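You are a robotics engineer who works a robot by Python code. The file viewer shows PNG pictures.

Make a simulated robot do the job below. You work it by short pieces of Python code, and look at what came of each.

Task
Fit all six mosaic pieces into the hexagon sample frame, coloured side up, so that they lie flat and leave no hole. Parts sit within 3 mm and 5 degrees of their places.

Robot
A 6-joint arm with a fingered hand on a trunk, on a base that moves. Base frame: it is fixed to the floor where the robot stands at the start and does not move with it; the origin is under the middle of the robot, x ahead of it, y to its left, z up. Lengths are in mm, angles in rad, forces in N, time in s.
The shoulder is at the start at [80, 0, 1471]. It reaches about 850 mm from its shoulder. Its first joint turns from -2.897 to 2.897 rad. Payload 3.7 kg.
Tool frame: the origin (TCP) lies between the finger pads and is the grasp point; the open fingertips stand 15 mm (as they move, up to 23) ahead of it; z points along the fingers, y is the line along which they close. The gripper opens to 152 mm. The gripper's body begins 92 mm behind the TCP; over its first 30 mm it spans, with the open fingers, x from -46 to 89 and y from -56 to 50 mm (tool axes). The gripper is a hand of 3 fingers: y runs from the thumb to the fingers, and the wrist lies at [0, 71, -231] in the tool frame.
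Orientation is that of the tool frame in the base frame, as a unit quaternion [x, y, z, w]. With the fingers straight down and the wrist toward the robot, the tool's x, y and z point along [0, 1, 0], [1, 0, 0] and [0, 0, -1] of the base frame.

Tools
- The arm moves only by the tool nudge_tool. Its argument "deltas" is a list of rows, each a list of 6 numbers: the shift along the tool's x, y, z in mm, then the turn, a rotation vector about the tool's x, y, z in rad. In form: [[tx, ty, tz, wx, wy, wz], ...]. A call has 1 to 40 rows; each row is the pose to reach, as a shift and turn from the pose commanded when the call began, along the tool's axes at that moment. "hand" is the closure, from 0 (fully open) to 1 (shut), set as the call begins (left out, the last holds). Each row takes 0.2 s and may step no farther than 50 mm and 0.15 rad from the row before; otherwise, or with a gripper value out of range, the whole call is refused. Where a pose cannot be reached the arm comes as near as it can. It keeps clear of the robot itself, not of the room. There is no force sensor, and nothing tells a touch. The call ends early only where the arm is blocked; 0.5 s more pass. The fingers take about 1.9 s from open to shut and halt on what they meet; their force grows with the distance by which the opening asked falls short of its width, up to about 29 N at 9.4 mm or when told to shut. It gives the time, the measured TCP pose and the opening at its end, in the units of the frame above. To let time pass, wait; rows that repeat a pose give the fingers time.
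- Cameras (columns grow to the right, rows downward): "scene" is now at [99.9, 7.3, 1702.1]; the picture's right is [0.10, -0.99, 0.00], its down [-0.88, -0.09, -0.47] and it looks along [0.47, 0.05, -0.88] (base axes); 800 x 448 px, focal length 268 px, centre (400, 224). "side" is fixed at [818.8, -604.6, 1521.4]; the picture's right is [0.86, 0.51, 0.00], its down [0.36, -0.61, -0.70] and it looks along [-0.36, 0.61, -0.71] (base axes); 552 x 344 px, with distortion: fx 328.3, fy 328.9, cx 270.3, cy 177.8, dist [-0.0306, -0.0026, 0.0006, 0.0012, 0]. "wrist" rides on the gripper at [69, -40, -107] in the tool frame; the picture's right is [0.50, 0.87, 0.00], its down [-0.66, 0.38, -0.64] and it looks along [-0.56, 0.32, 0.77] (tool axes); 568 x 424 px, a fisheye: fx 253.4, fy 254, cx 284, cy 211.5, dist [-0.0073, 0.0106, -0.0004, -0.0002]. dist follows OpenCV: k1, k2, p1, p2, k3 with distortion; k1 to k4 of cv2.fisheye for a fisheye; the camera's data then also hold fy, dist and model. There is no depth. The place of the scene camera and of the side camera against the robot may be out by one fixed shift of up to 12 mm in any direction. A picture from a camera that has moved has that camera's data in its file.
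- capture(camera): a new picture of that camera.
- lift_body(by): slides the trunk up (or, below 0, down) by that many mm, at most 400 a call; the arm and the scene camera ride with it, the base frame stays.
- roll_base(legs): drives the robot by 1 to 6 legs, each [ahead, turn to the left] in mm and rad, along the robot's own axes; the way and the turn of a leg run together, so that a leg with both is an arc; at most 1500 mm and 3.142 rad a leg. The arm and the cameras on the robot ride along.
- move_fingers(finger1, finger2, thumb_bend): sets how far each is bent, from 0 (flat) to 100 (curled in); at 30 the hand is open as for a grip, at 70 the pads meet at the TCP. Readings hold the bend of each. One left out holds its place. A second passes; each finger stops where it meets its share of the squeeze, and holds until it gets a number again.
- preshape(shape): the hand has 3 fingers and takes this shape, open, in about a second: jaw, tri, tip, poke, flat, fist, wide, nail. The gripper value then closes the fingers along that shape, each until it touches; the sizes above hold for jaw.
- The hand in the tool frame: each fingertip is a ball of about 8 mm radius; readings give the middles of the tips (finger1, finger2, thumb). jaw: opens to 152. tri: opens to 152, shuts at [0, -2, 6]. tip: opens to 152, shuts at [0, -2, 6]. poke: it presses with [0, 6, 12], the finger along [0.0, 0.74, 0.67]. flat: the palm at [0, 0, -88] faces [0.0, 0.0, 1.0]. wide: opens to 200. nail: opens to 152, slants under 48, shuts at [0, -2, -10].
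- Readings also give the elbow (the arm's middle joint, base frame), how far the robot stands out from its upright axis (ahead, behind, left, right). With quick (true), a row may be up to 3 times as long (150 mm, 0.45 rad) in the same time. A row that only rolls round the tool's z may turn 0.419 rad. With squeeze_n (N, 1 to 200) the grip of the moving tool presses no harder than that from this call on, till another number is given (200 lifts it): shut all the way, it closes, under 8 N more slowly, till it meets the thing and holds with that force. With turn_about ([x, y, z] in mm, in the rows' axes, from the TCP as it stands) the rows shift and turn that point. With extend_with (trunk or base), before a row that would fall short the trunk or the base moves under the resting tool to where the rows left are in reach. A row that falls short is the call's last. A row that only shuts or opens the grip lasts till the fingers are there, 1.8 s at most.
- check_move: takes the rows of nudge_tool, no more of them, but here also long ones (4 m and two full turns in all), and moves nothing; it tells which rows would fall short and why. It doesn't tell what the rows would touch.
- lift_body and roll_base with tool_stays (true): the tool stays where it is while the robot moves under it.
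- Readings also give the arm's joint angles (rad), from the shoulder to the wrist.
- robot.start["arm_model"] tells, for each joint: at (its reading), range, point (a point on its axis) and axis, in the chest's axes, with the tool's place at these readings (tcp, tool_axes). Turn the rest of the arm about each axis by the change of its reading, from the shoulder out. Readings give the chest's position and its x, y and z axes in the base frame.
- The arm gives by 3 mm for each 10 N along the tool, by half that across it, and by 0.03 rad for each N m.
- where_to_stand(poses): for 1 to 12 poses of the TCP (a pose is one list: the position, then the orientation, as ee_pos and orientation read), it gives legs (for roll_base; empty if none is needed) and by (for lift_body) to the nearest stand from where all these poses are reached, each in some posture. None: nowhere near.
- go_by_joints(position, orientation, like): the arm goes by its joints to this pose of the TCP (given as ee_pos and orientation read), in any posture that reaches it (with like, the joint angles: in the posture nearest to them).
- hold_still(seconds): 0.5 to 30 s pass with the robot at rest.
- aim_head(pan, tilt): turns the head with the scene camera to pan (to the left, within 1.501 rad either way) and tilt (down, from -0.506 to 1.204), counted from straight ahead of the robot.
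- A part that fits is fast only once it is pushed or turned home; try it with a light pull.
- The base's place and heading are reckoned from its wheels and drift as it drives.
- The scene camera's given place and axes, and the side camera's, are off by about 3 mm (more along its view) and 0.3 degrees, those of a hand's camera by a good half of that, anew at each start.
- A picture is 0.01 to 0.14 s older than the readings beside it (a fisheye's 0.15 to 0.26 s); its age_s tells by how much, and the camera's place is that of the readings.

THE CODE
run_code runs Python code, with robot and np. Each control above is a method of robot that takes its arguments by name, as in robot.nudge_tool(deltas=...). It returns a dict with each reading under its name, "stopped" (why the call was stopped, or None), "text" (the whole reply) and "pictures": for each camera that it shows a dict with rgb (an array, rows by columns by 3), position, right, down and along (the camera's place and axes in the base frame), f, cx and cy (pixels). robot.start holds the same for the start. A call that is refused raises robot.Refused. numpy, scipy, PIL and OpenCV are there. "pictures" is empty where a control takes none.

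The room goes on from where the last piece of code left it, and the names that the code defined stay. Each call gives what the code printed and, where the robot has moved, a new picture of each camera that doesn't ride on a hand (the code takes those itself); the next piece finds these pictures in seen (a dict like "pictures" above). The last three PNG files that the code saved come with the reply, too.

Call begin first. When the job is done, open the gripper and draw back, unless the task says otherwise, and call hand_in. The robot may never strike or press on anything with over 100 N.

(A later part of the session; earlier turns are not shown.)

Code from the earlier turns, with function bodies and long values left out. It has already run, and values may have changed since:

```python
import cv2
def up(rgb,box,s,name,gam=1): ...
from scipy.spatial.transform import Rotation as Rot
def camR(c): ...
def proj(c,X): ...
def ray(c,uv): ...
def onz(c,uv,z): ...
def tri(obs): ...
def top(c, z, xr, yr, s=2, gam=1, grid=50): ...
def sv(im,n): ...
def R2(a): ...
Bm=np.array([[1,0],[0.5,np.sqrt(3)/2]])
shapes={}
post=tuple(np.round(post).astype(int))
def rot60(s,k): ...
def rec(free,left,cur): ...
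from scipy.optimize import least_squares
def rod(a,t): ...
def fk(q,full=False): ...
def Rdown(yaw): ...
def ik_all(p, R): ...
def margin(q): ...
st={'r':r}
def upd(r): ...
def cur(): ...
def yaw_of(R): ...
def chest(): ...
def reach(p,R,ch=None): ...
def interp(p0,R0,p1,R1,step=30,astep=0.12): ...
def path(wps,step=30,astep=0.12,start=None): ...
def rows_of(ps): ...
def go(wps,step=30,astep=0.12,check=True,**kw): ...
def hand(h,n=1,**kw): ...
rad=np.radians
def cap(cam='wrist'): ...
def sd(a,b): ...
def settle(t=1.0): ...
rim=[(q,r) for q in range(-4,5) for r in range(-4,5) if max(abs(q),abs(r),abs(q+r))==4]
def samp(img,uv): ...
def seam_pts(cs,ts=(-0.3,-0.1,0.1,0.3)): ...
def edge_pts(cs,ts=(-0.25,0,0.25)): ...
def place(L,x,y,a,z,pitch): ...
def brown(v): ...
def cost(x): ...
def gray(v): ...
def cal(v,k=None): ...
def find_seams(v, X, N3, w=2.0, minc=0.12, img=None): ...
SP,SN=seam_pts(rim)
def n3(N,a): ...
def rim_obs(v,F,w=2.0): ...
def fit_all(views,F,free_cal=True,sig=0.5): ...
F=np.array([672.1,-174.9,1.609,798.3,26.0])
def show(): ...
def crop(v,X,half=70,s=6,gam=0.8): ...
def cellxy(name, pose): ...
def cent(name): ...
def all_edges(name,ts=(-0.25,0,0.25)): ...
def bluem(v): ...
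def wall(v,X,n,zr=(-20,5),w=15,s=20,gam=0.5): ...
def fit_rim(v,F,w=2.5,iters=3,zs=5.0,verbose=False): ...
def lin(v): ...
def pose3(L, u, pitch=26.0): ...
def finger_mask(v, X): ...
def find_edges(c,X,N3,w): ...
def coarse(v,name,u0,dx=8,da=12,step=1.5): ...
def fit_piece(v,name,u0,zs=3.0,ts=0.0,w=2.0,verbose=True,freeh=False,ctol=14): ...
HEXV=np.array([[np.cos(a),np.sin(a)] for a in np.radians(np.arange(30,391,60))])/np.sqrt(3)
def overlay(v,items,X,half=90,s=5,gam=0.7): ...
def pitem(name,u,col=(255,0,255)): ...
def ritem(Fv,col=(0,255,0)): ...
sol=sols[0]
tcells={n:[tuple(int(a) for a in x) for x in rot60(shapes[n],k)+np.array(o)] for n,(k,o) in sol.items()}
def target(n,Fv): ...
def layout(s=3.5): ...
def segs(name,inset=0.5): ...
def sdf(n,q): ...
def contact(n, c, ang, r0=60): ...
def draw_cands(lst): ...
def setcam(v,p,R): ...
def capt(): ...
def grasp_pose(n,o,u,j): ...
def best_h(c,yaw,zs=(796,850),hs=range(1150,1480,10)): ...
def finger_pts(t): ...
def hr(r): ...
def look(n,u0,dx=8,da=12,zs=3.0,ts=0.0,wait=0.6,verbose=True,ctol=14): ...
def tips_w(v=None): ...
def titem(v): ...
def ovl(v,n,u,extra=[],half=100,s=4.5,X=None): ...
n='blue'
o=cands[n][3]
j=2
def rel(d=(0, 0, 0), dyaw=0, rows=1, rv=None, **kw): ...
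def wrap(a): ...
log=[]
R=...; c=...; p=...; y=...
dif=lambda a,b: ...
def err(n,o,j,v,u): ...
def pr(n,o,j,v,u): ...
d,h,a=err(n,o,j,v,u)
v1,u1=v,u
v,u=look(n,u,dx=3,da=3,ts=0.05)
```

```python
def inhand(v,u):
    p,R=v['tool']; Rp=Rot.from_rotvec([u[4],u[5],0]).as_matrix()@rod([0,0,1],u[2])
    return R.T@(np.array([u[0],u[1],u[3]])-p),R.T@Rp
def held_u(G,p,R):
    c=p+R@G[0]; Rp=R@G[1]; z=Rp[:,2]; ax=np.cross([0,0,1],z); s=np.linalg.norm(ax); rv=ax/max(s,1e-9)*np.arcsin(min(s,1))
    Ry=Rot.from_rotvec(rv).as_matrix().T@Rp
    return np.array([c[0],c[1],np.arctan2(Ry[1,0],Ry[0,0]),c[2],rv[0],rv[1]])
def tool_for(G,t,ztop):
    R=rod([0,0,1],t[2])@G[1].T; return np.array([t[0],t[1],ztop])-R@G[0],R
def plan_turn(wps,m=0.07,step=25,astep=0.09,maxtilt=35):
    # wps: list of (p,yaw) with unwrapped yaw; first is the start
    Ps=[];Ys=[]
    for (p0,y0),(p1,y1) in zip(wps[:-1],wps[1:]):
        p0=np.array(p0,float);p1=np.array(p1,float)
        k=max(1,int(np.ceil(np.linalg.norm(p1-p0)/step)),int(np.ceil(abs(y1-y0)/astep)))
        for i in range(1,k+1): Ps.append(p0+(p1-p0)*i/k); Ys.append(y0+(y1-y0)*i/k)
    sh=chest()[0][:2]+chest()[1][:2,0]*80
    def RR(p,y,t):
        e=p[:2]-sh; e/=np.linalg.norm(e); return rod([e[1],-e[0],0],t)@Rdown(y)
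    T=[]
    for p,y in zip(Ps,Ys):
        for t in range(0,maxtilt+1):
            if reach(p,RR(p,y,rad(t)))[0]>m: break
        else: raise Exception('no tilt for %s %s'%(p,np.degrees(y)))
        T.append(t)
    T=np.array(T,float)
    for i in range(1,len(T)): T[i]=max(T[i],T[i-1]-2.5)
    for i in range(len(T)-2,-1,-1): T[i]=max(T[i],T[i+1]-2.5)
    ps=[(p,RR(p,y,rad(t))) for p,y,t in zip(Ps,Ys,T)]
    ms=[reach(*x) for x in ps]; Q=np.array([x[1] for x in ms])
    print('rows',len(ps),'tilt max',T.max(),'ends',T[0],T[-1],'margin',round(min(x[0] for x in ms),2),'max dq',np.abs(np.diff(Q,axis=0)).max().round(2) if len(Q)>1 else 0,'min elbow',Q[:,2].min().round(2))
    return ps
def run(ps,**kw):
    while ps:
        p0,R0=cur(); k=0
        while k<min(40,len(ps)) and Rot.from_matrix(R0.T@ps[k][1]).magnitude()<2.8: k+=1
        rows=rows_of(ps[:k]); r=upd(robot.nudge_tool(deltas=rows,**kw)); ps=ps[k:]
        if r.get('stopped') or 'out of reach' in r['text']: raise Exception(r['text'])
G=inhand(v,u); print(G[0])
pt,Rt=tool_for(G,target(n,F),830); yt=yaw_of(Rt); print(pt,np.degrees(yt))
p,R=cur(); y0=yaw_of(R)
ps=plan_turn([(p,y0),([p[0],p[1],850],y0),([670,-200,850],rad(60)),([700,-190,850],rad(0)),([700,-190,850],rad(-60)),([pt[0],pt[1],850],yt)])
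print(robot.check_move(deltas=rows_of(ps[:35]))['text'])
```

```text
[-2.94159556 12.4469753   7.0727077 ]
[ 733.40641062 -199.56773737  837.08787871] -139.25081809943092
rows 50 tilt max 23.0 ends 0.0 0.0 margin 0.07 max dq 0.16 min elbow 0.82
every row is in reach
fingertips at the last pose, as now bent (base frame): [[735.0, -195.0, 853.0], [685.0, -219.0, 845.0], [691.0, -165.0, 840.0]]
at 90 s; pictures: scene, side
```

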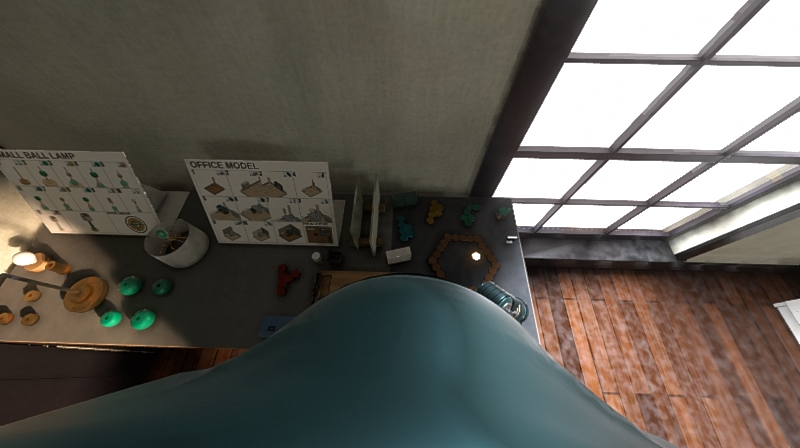

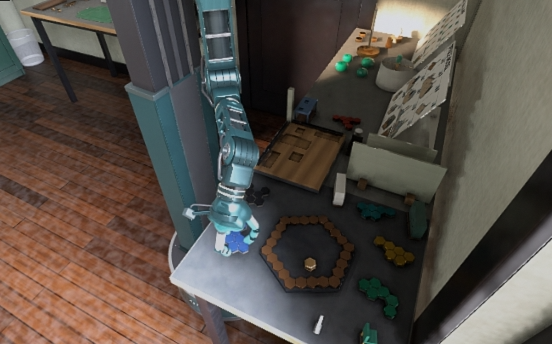

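```python
def verts(n):
    L=(shapes[n]@Bm-cent(n)); V=(L[:,None]+HEXV[None,:6]).reshape(-1,2)*26; return np.c_[V,np.full(len(V),-10.)]
def lowest(n,G,ps): return np.array([(p+(G[0]+verts(n)@G[1].T)@R.T)[:,2].min() for p,R in ps])
ps=plan_turn([(p,y0),([p[0],p[1],865],y0),([670,-200,865],rad(70)),([720,-200,870],rad(10)),([720,-200,870],rad(-60)),([pt[0],pt[1],850],yt)])
print(lowest(n,G,ps).round(0))
run(ps); show()
def look_both(n,G,Fv,wait=0.6,verbose=True):
    if wait: settle(wait)
    v=capt(); u=held_u(G,*v['tool']); u=fit_piece(v,n,u,zs=0.5,ts=0.01,w=1.5,verbose=verbose)
    Fv=fit_rim(v,Fv,verbose=verbose); return v,u,Fv
def rim_obs(v,F,w=2.0):
    c=cal(v); X=place(SP,*F); N3=n3(SN,F[2]); uv,nn_,ok=find_seams(c,X,N3,w,minc=0.08)
    b=brown(v); ok&=(samp(b,proj(c,X+N3*4))>0.6)&(samp(b,proj(c,X-N3*4))>0.6)&~finger_mask(v,X)
    return SP[ok],uv[ok],nn_[ok]
v,u,Fv=look_both(n,G,F); print(inhand(v,u)[0])
sv(ovl(v,n,u,[ritem(Fv)],half=180,s=3,X=[F[0]+30,F[1],800]),'a.png')
```

```text
rows 53 tilt max 12.0 ends 0.0 0.0 margin 0.02 max dq 0.18 min elbow 0.32
[813. 830. 848. 848. 848. 848. 848. 848. 848. 848. 848. 848. 848. 849.
 849. 850. 849. 849. 848. 848. 847. 849. 850. 851. 852. 852. 852. 852.
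 852. 852. 852. 852. 852. 852. 853. 853. 853. 851. 850. 849. 848. 846.
 845. 844. 843. 841. 840. 839. 838. 836. 835. 834. 833.]
t 101.6 p [ 735.5 -200.3  849.2] yaw -139.2 tilt 0.1 w 48.8 tip tips [[27.7, 16.4, 5.6], [-26.6, 16.4, 6.0], [0.1, -31.5, 6.0]] q [0.593, 0.45, 0.0, 1.07, 0.688, -1.361, 1.744] chest [237.3, -0.8, 1420.6]
blue n 85 med 0.3 xy [ 722.84 -207.54] a 91.69 z 842.41 tilt [ 0.21 -0.32] h [0.93 1.15]
rim n 37 rms 0.2 [ 670.772 -172.623    1.609  796.91    26.   ]
[-2.95999795 13.55055631  7.30000791]
at 102 s; pictures: scene, side, a.png
```

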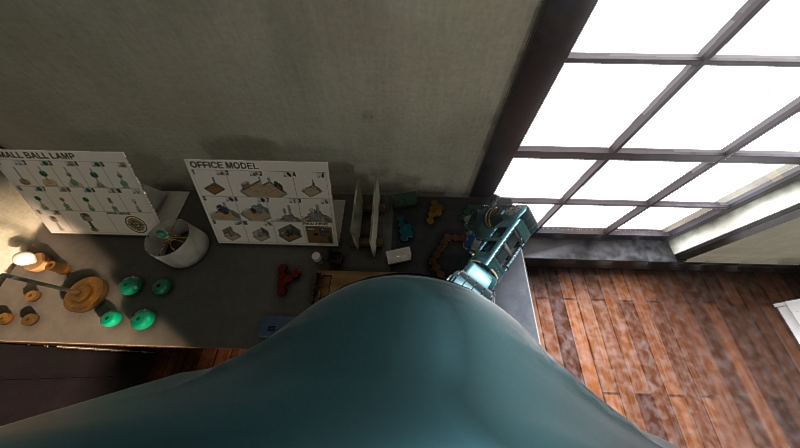

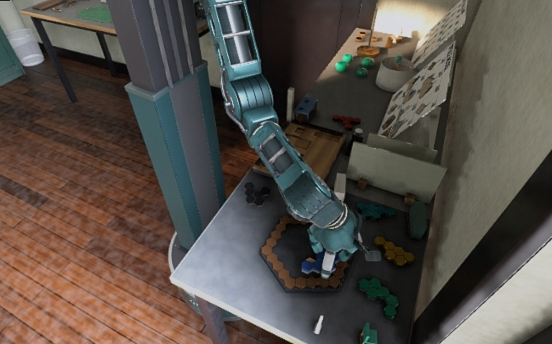

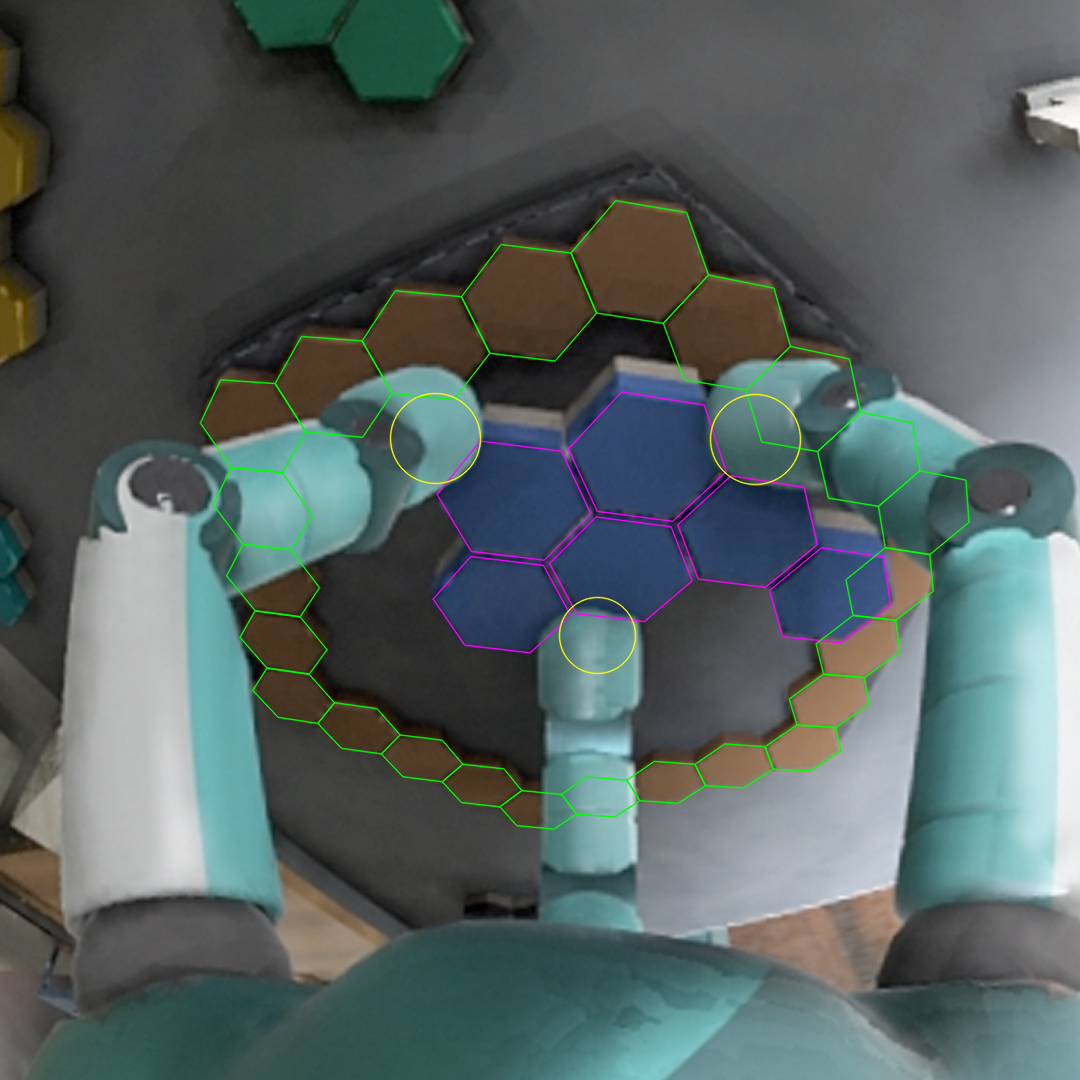

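```python
def inh_crop(v,half=(100,70),s=8,gam=0.6,items=None,c0=(294,190)):
    M=np.array([[s,0,(half[0]-c0[0])*s],[0,s,(half[1]-c0[1])*s]],float)
    a=cv2.warpAffine(v['rgb'],M,(2*half[0]*s,2*half[1]*s),flags=cv2.INTER_CUBIC); a=np.ascontiguousarray((255*(a/255.)**gam).astype(np.uint8))
    for cellsL,u,col,k in (items or []):
        for L in cellsL: cv2.polylines(a,[np.round((proj(cal(v),pose3(L+HEXV*k,u))-c0+half)*s*16).astype(np.int32)],False,col,1,cv2.LINE_AA,4)
    return a
sv(np.vstack([inh_crop(v1,(105,60),8,items=[pitem(n,u1)]),inh_crop(v,(105,60),8,items=[pitem(n,u)])]),'a.png')
```

```text
at 102 s; pictures: a.png
```

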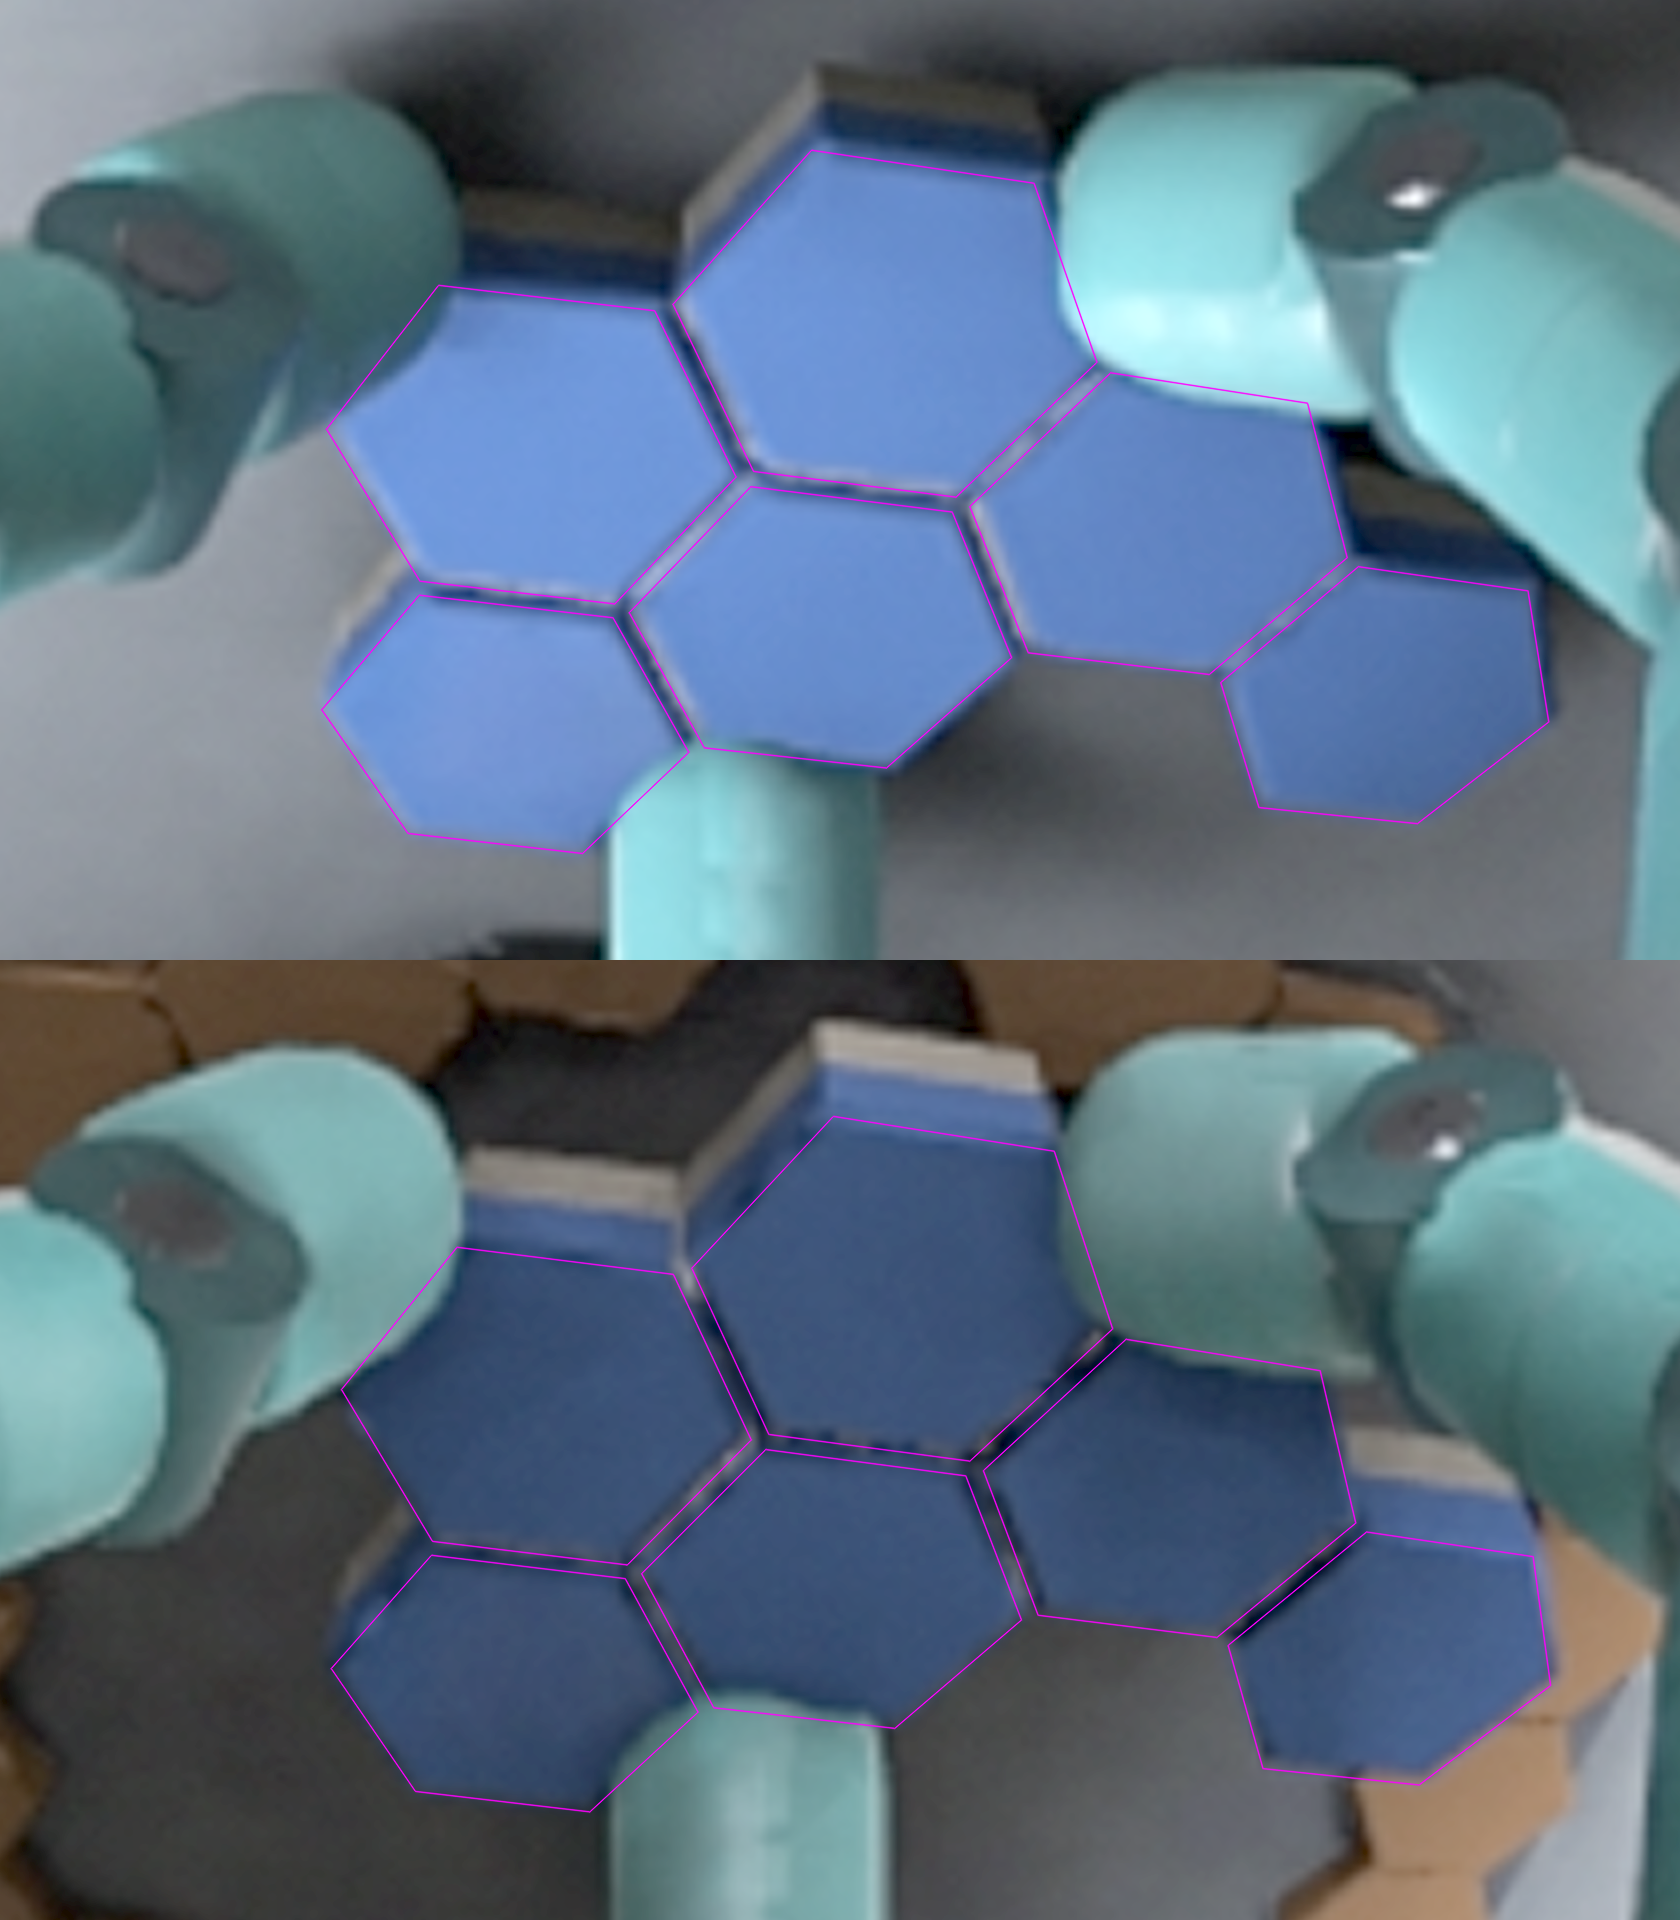

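```python
v2,u2=v,u
Ga=inhand(v1,u1); Gb=inhand(v2,u2)
Gm=((Ga[0]+Gb[0])/2,Rot.from_matrix(np.array([Ga[1],Gb[1]])).mean().as_matrix())
def pview(v,u,box=(-55,45,-50,55),s=12,gam=0.6,z=0):
    xs=np.arange(box[0],box[1],1/s); ys=np.arange(box[3],box[2],-1/s); X,Y=np.meshgrid(xs,ys)
    uu=np.array(u,float).copy(); uu[3]+=z
    Q=pose3(np.c_[X.ravel(),Y.ravel()]/26,uu); uv=proj(v,Q).astype(np.float32).reshape(X.shape+(2,))
    im=cv2.remap(v['rgb'],uv[...,0],uv[...,1],cv2.INTER_LANCZOS4); return np.ascontiguousarray((255*(im/255.)**gam).astype(np.uint8))
ims=[]
for vv in (v1,v2):
    um=held_u(Gm,*vv['tool']); box=(-22,42,-38,45); s=14
    im=pview(vv,um,box,s)
    for L in shapes[n]@Bm-cent(n):
        q=(L+HEXV)*26; cv2.polylines(im,[np.round(np.c_[(q[:,0]-box[0])*s,(box[3]-q[:,1])*s]*16).astype(np.int32)],False,(255,0,0),1,cv2.LINE_AA,4)
    ims.append(im)
    print(R2(um[2]).T@(vv['position'][:2]-um[:2]),vv['position'][2]-um[3])
sv(np.hstack(ims),'a.png')
```

```text
[-22.91433583 -86.58942596] 114.5870314601733
[-22.95916585 -86.61593702] 114.55801766313039
at 102 s; pictures: a.png
```

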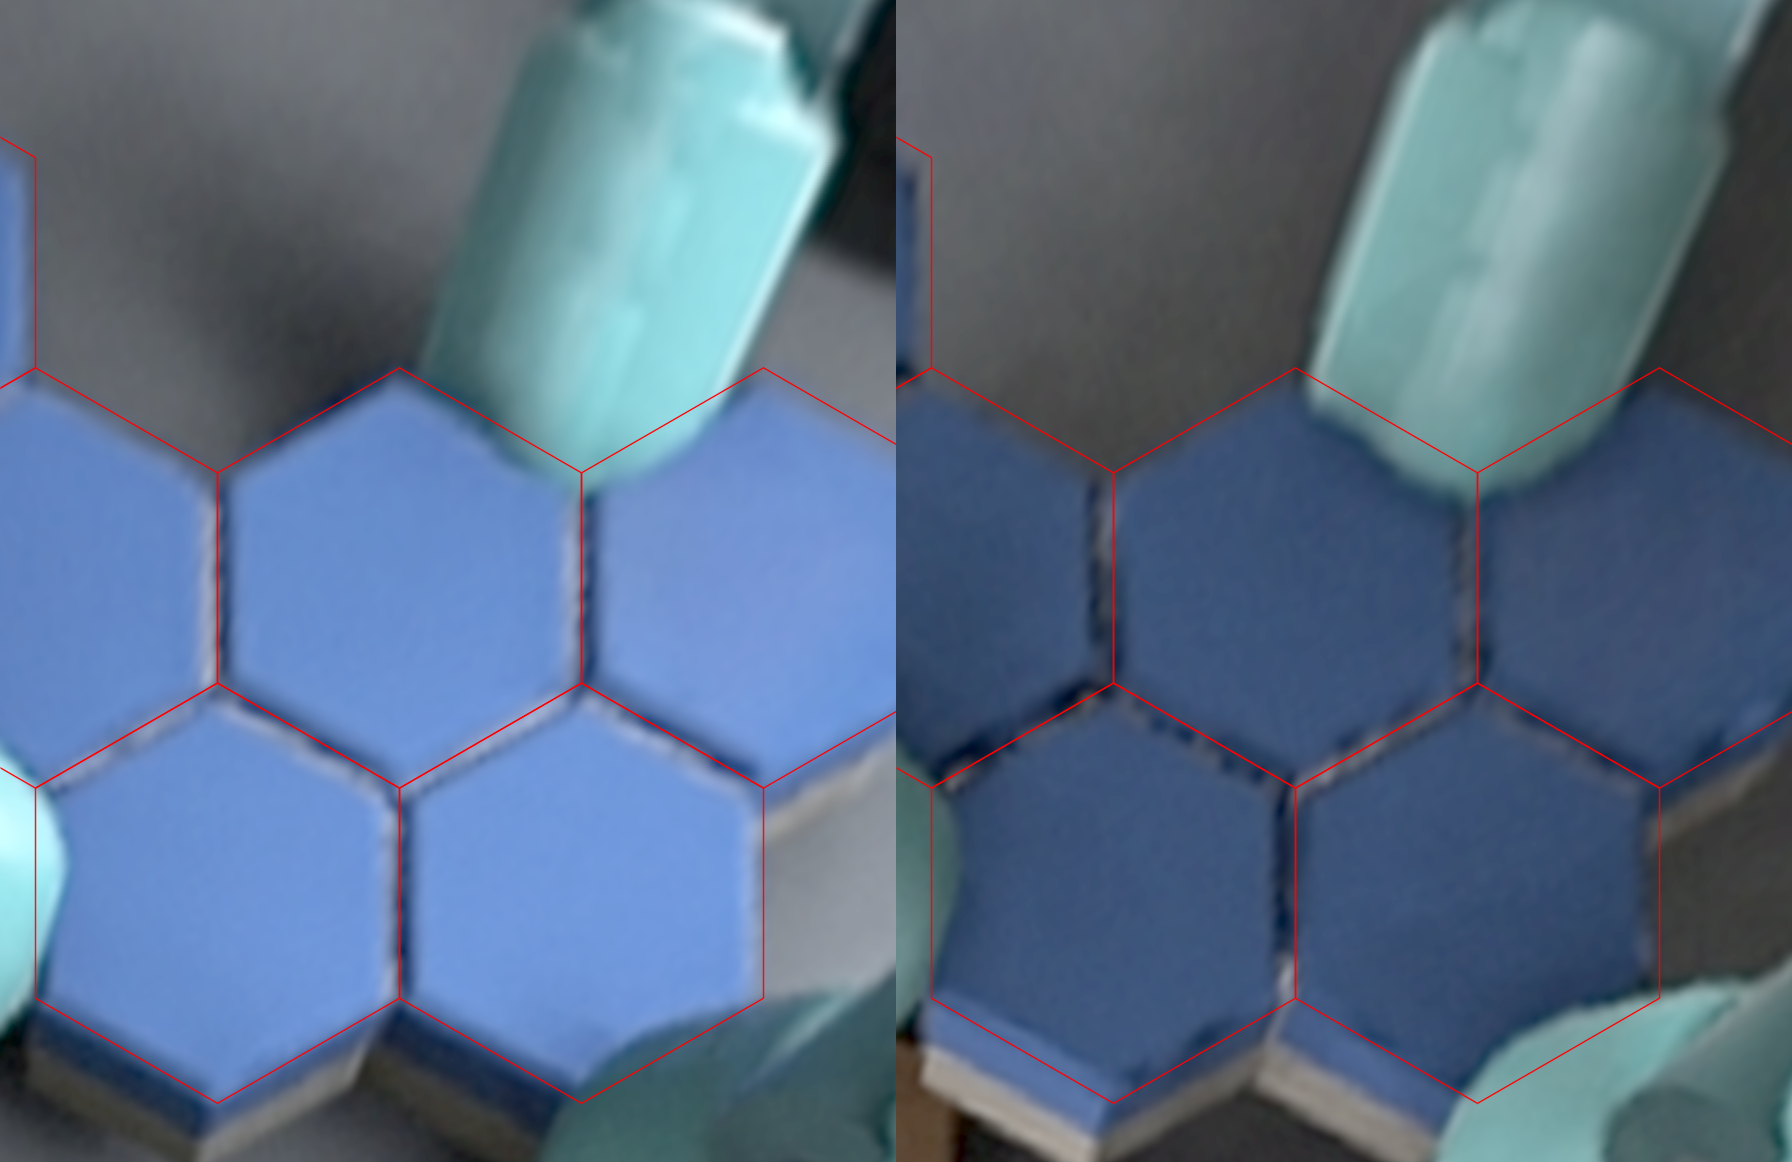

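```python
def fit_rim(v,F,w=2.5,iters=3,zs=3.0,ts=0.003,verbose=False):
    u=np.r_[F[0],F[1],F[2],F[3],0,0]
    for it in range(iters):
        c=cal(v); X=pose3(SP,u); N3=n3(SN,u[2]); uv,nn_,ok=find_seams(c,X,N3,w if it==0 else 1.2,minc=0.08)
        b=brown(v); ok&=(samp(b,proj(c,X+N3*4))>0.6)&(samp(b,proj(c,X-N3*4))>0.6)&~finger_mask(v,X)
        ok&=np.hypot(uv[:,0]-284,uv[:,1]-211.5)<275
        def f(x): return np.r_[((proj(c,pose3(SP[ok],x))-uv[ok])*nn_[ok]).sum(1)/0.25,(x[3]-F[3])/zs,x[4:6]/ts,(x[:2]-F[:2])/5,(x[2]-F[2])/0.01]
        o=least_squares(f,u,loss='soft_l1',x_scale=[1,1,.01,1,.01,.01]); u=o.x
    C=np.linalg.inv(o.jac.T@o.jac)
    if verbose: print('rim n',ok.sum(),'rms',(np.sqrt(np.mean(o.fun**2))*.25).round(2),u[:4].round(3),'tilt',np.degrees(u[4:]).round(2),'sd',np.sqrt(np.diag(C))[[0,1,3]].round(2))
    v['rim']=u; return u
def ritem(Fv,col=(0,255,0)): return (np.array(rim)@Bm,Fv if len(Fv)==6 else Fv[:4],col,1.0)
def place_err(n,G,v,Fu,off=(0,0)):
    u=held_u(G,*v['tool']); T=pose3((np.array(tcells[n])@Bm).mean(0)[None],Fu)[0]
    return T[:2]+off-u[:2], u[3]-10-T[2], wrap(Fu[2]+sol[n][0]*np.pi/3-u[2]), u
def measure(n,G,wait=0.6,off=(0,0),verbose=True):
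    if wait: settle(wait)
    v=capt(); Fu=fit_rim(v,st.get('F',F),verbose=verbose); st['F']=Fu
    d,h,a,u=place_err(n,G,v,Fu,off)
    u_=fit_piece(v,n,u,zs=0.5,ts=0.01,w=1.5,verbose=False); g=inhand(v,u_)
    print('err xy',d.round(2),'yaw %.2f'%np.degrees(a),'bottom over rim %.2f'%h,'tilt',np.degrees(u[4:6]).round(2),'| in-hand fit',(g[0]-G[0]).round(2),np.degrees(Rot.from_matrix(G[1].T@g[1]).as_rotvec()).round(2))
    return v,d,h,a,u
def correct(G,d,dz,a,u,rows=2,level=False):
    # shift the piece by d,dz and turn it about its centroid
    p,R=cur(); w=np.array([-u[4],-u[5],a]) if level else np.array([0,0,a]); arm=-(R@G[0])
    return rel(np.r_[d,dz]+np.cross(w,arm),rv=w,rows=rows)
G=Gm; st['F']=Fv
v,d,h,a,u=measure(n,G,wait=0)
correct(G,d,11-h,a,u,rows=3); v,d,h,a,u=measure(n,G)
correct(G,d,0,a,u); v,d,h,a,u=measure(n,G)
sv(ovl(v,n,u,[ritem(st['F']),([np.array(post)@Bm],st['F']+[0,0,0,8,0,0],(255,255,255),0.9)],half=150,s=4),'a.png')
```

```text
rim n 38 rms 0.18 [ 670.803 -172.631    1.609  796.974] tilt [ 0.06 -0.02] sd [0.24 0.11 0.34]
err xy [-2.4   3.93] yaw 0.13 bottom over rim 35.57 tilt [0.07 0.01] | in-hand fit [0.06 0.55 0.18] [-0.31 -0.08 -0.32]
rim n 33 rms 0.15 [ 671.265 -173.243    1.609  799.251] tilt [-0.05 -0.31] sd [0.29 0.1  0.4 ]
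err xy [ 0.84 -0.47] yaw 0.07 bottom over rim 10.21 tilt [ 0.07 -0.02] | in-hand fit [ 1.02 -0.34 -1.51] [-0.5   0.17 -0.16]
rim n 31 rms 0.16 [ 671.901 -173.013    1.608  798.169] tilt [-0.11 -0.22] sd [0.3  0.1  0.41]
err xy [-0.04 -0.53] yaw 0.07 bottom over rim 9.79 tilt [ 0.06 -0.07] | in-hand fit [ 1.04 -0.24 -1.43] [-0.46  0.04 -0.27]
at 105 s; pictures: scene, side, a.png
```

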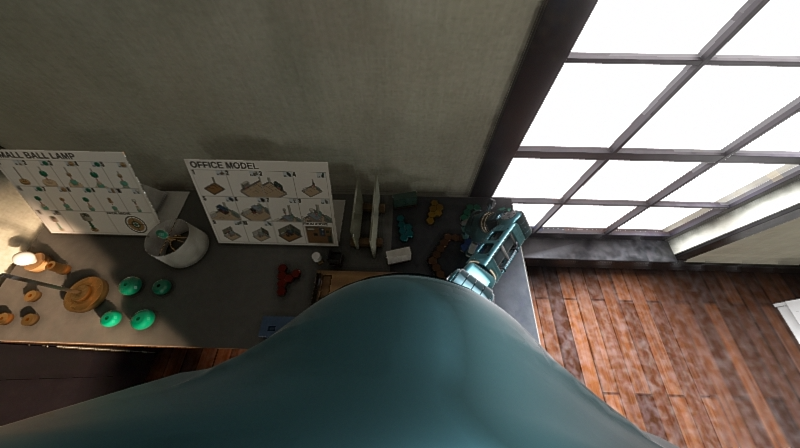

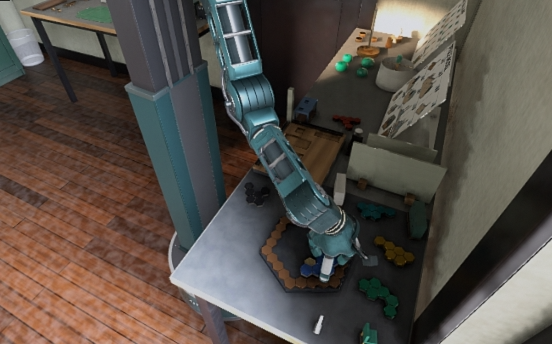

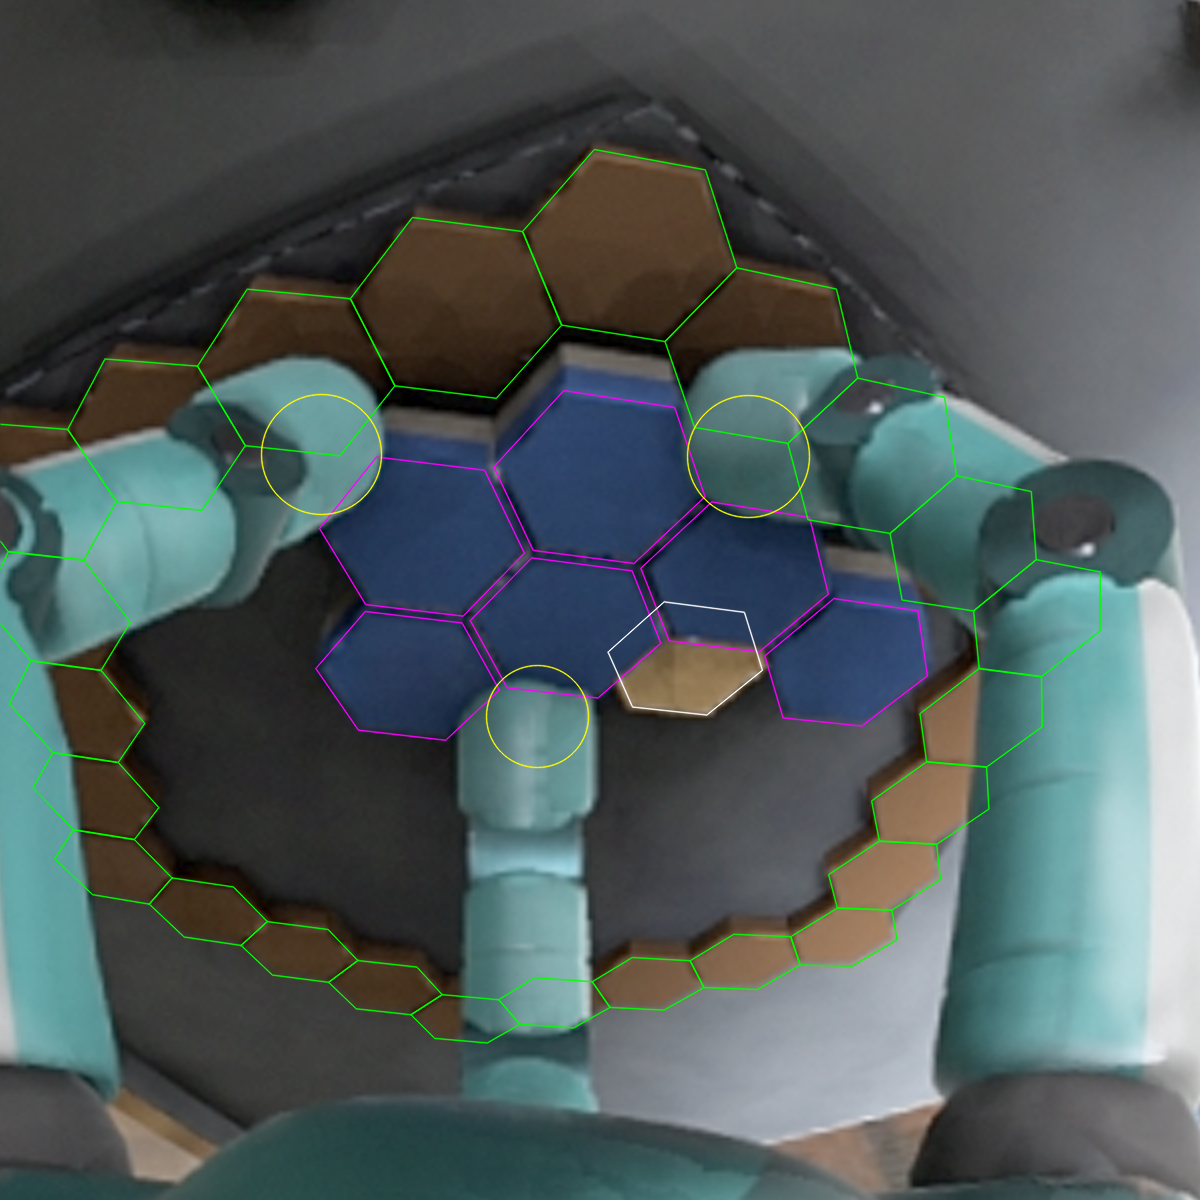

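```python
correct(G,d,3-h,a,u,rows=4); v,d,h,a,u=measure(n,G)
va,ua,Fa=v,u,st['F']
if np.linalg.norm(d)<1.0:
    correct(G,d,-2-h,a,u,rows=4); v,d,h,a,u=measure(n,G)
sv(np.vstack([inh_crop(va,(105,60),8,items=[pitem(n,ua),ritem(Fa)]),inh_crop(v,(105,60),8,items=[pitem(n,u),ritem(st['F'])])]),'a.png')
```

```text
rim n 18 rms 0.21 [ 671.672 -172.786    1.609  798.364] tilt [-0.09 -0.45] sd [0.52 0.14 0.69]
err xy [-0.25  0.8 ] yaw 0.12 bottom over rim 2.62 tilt [ 0.08 -0.06] | in-hand fit [ 0.99 -0.42 -1.28] [-1.15  0.25 -0.05]
rim n 25 rms 0.18 [ 672.163 -173.209    1.609  797.623] tilt [-0.04 -0.16] sd [0.37 0.1  0.47]
err xy [ 0.81 -0.47] yaw -0.27 bottom over rim -0.37 tilt [ 0.05 -0.01] | in-hand fit [ 0.84 -0.23 -1.61] [-0.1   0.53 -0.45]
at 109 s; pictures: scene, side, a.png
```

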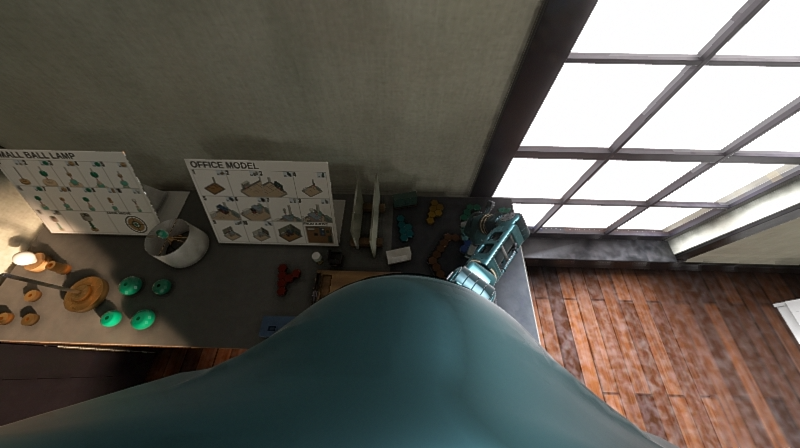

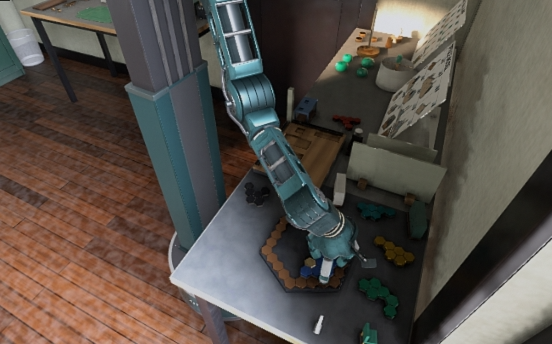

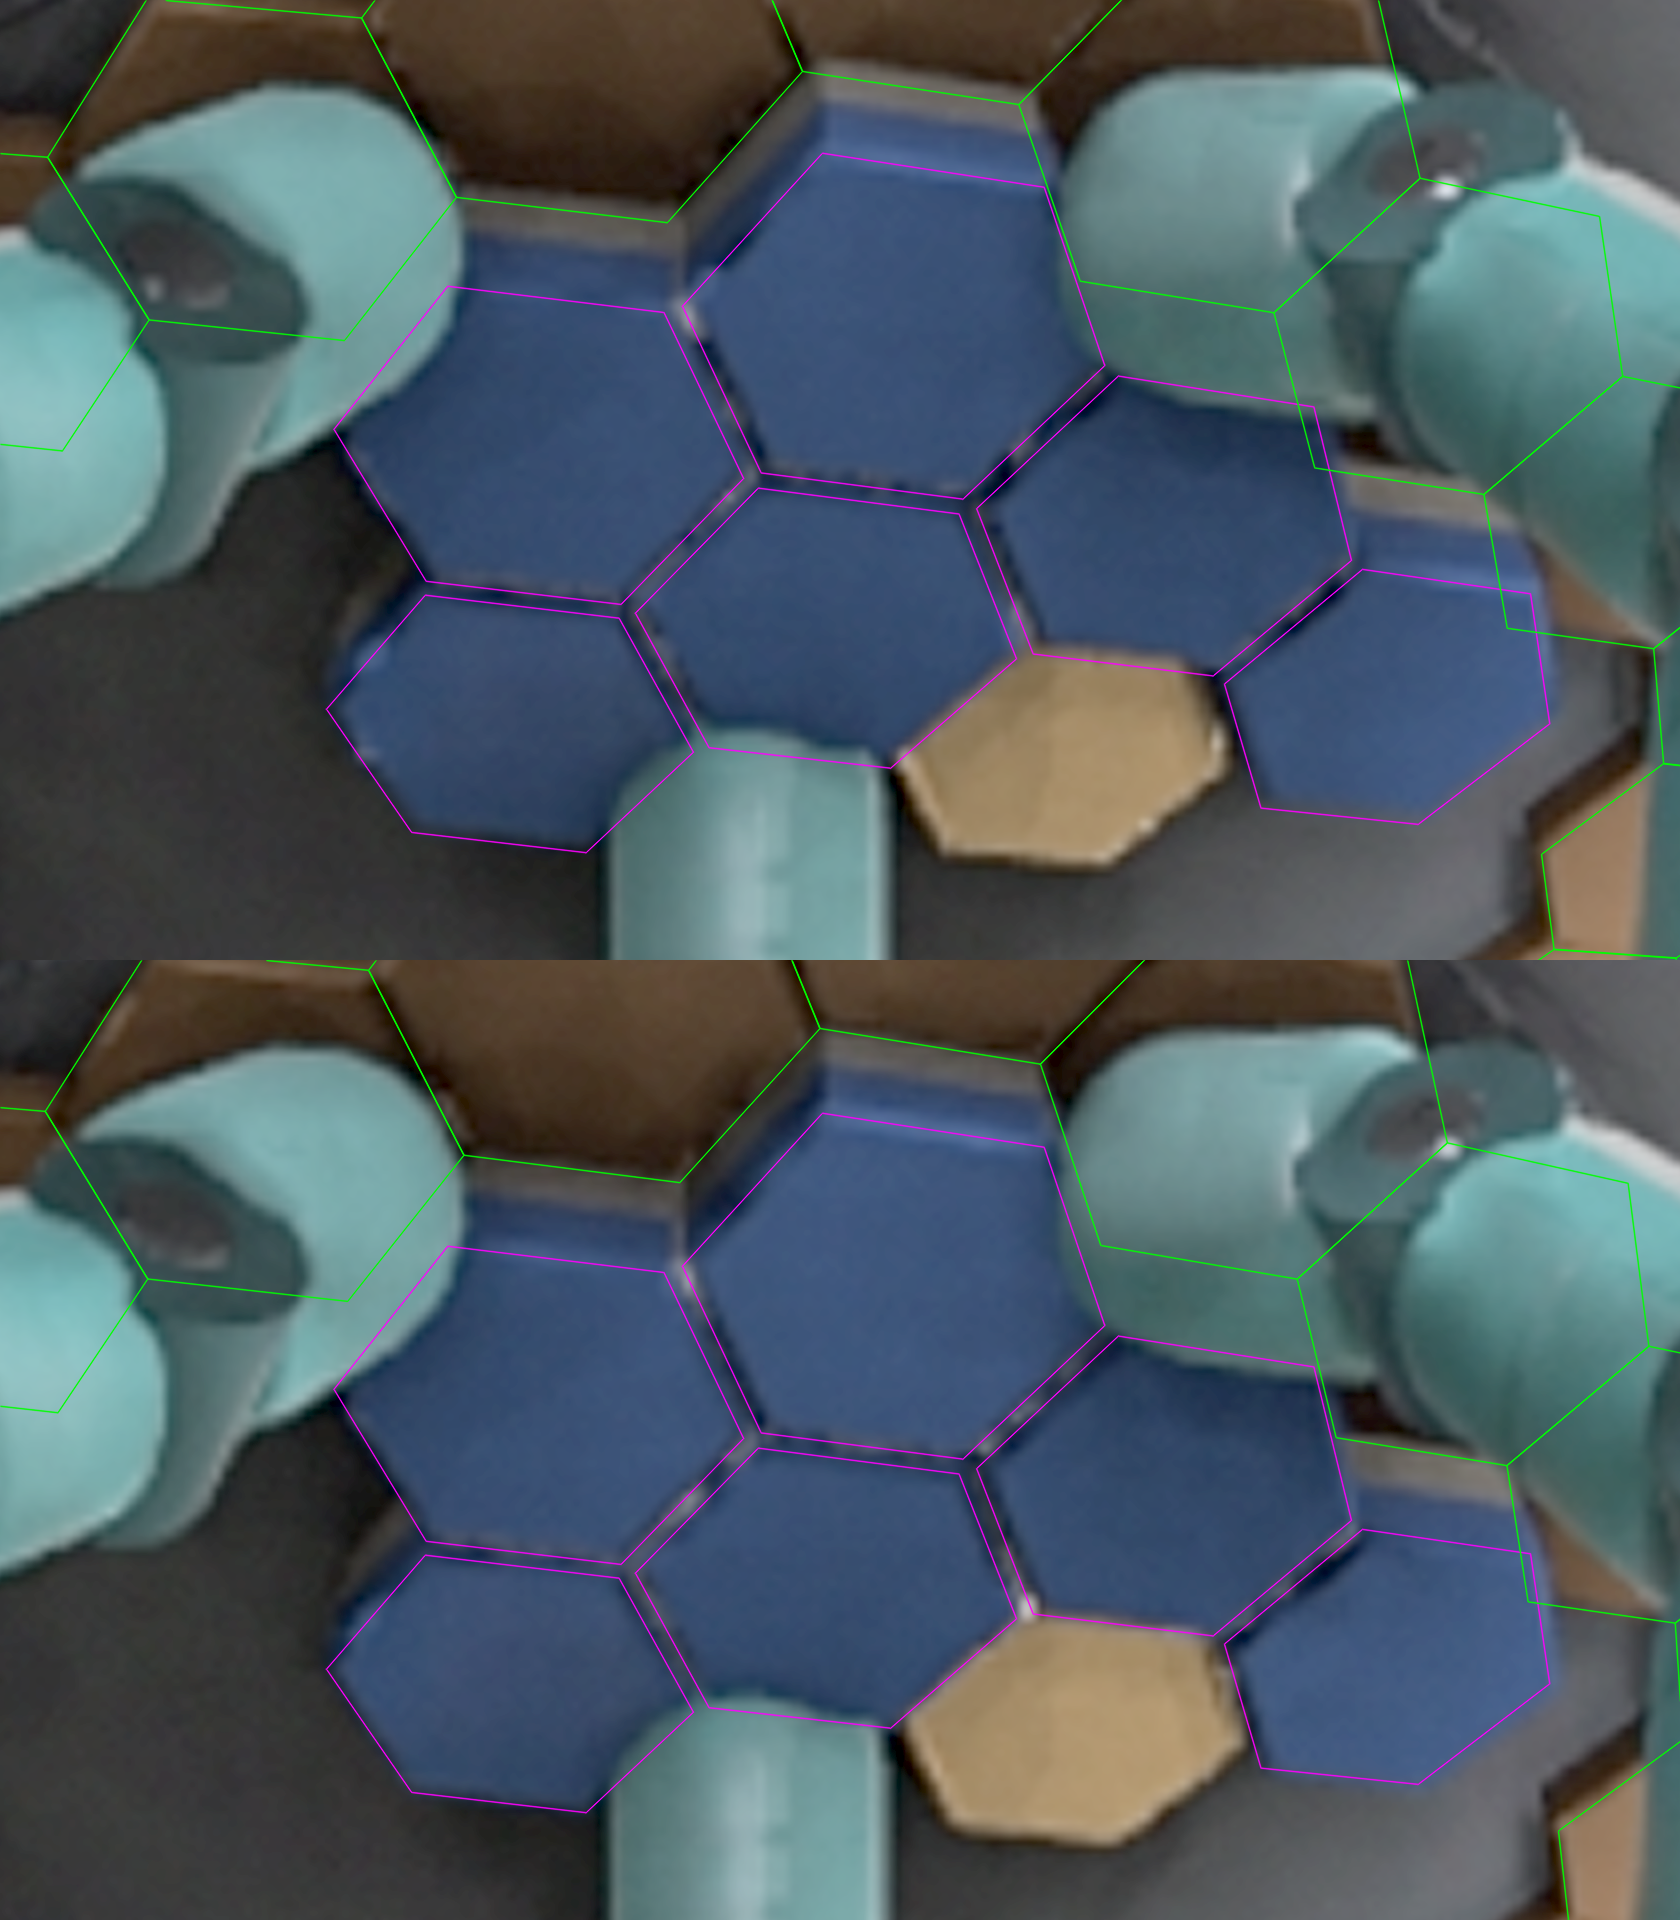

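```python
correct(G,d*0.6,-2.5,a*0.5,u,rows=3); v,d,h,a,u=measure(n,G); show()
sv(inh_crop(v,(115,75),7,items=[pitem(n,u),ritem(st['F'])]),'a.png')
```

```text
rim n 22 rms 0.16 [ 671.471 -172.691    1.608  798.387] tilt [-0.06 -0.23] sd [0.5  0.11 0.6 ]
err xy [ 0.53 -0.3 ] yaw -0.25 bottom over rim -0.79 tilt [ 0.11 -0.18] | in-hand fit [ 0.56 -0.17 -1.54] [-0.09  0.38 -0.51]
t 110.8 p [ 733.2 -196.7  813.9] yaw -138.7 tilt 0.2 w 49.3 tip tips [[29.0, 15.9, 5.3], [-28.4, 15.5, 5.2], [0.1, -31.5, 6.0]] q [0.588, 0.478, 0.0, 0.88, 0.717, -1.239, 1.632] chest [235.2, 0.5, 1421.3]
at 111 s; pictures: scene, side, a.png
```

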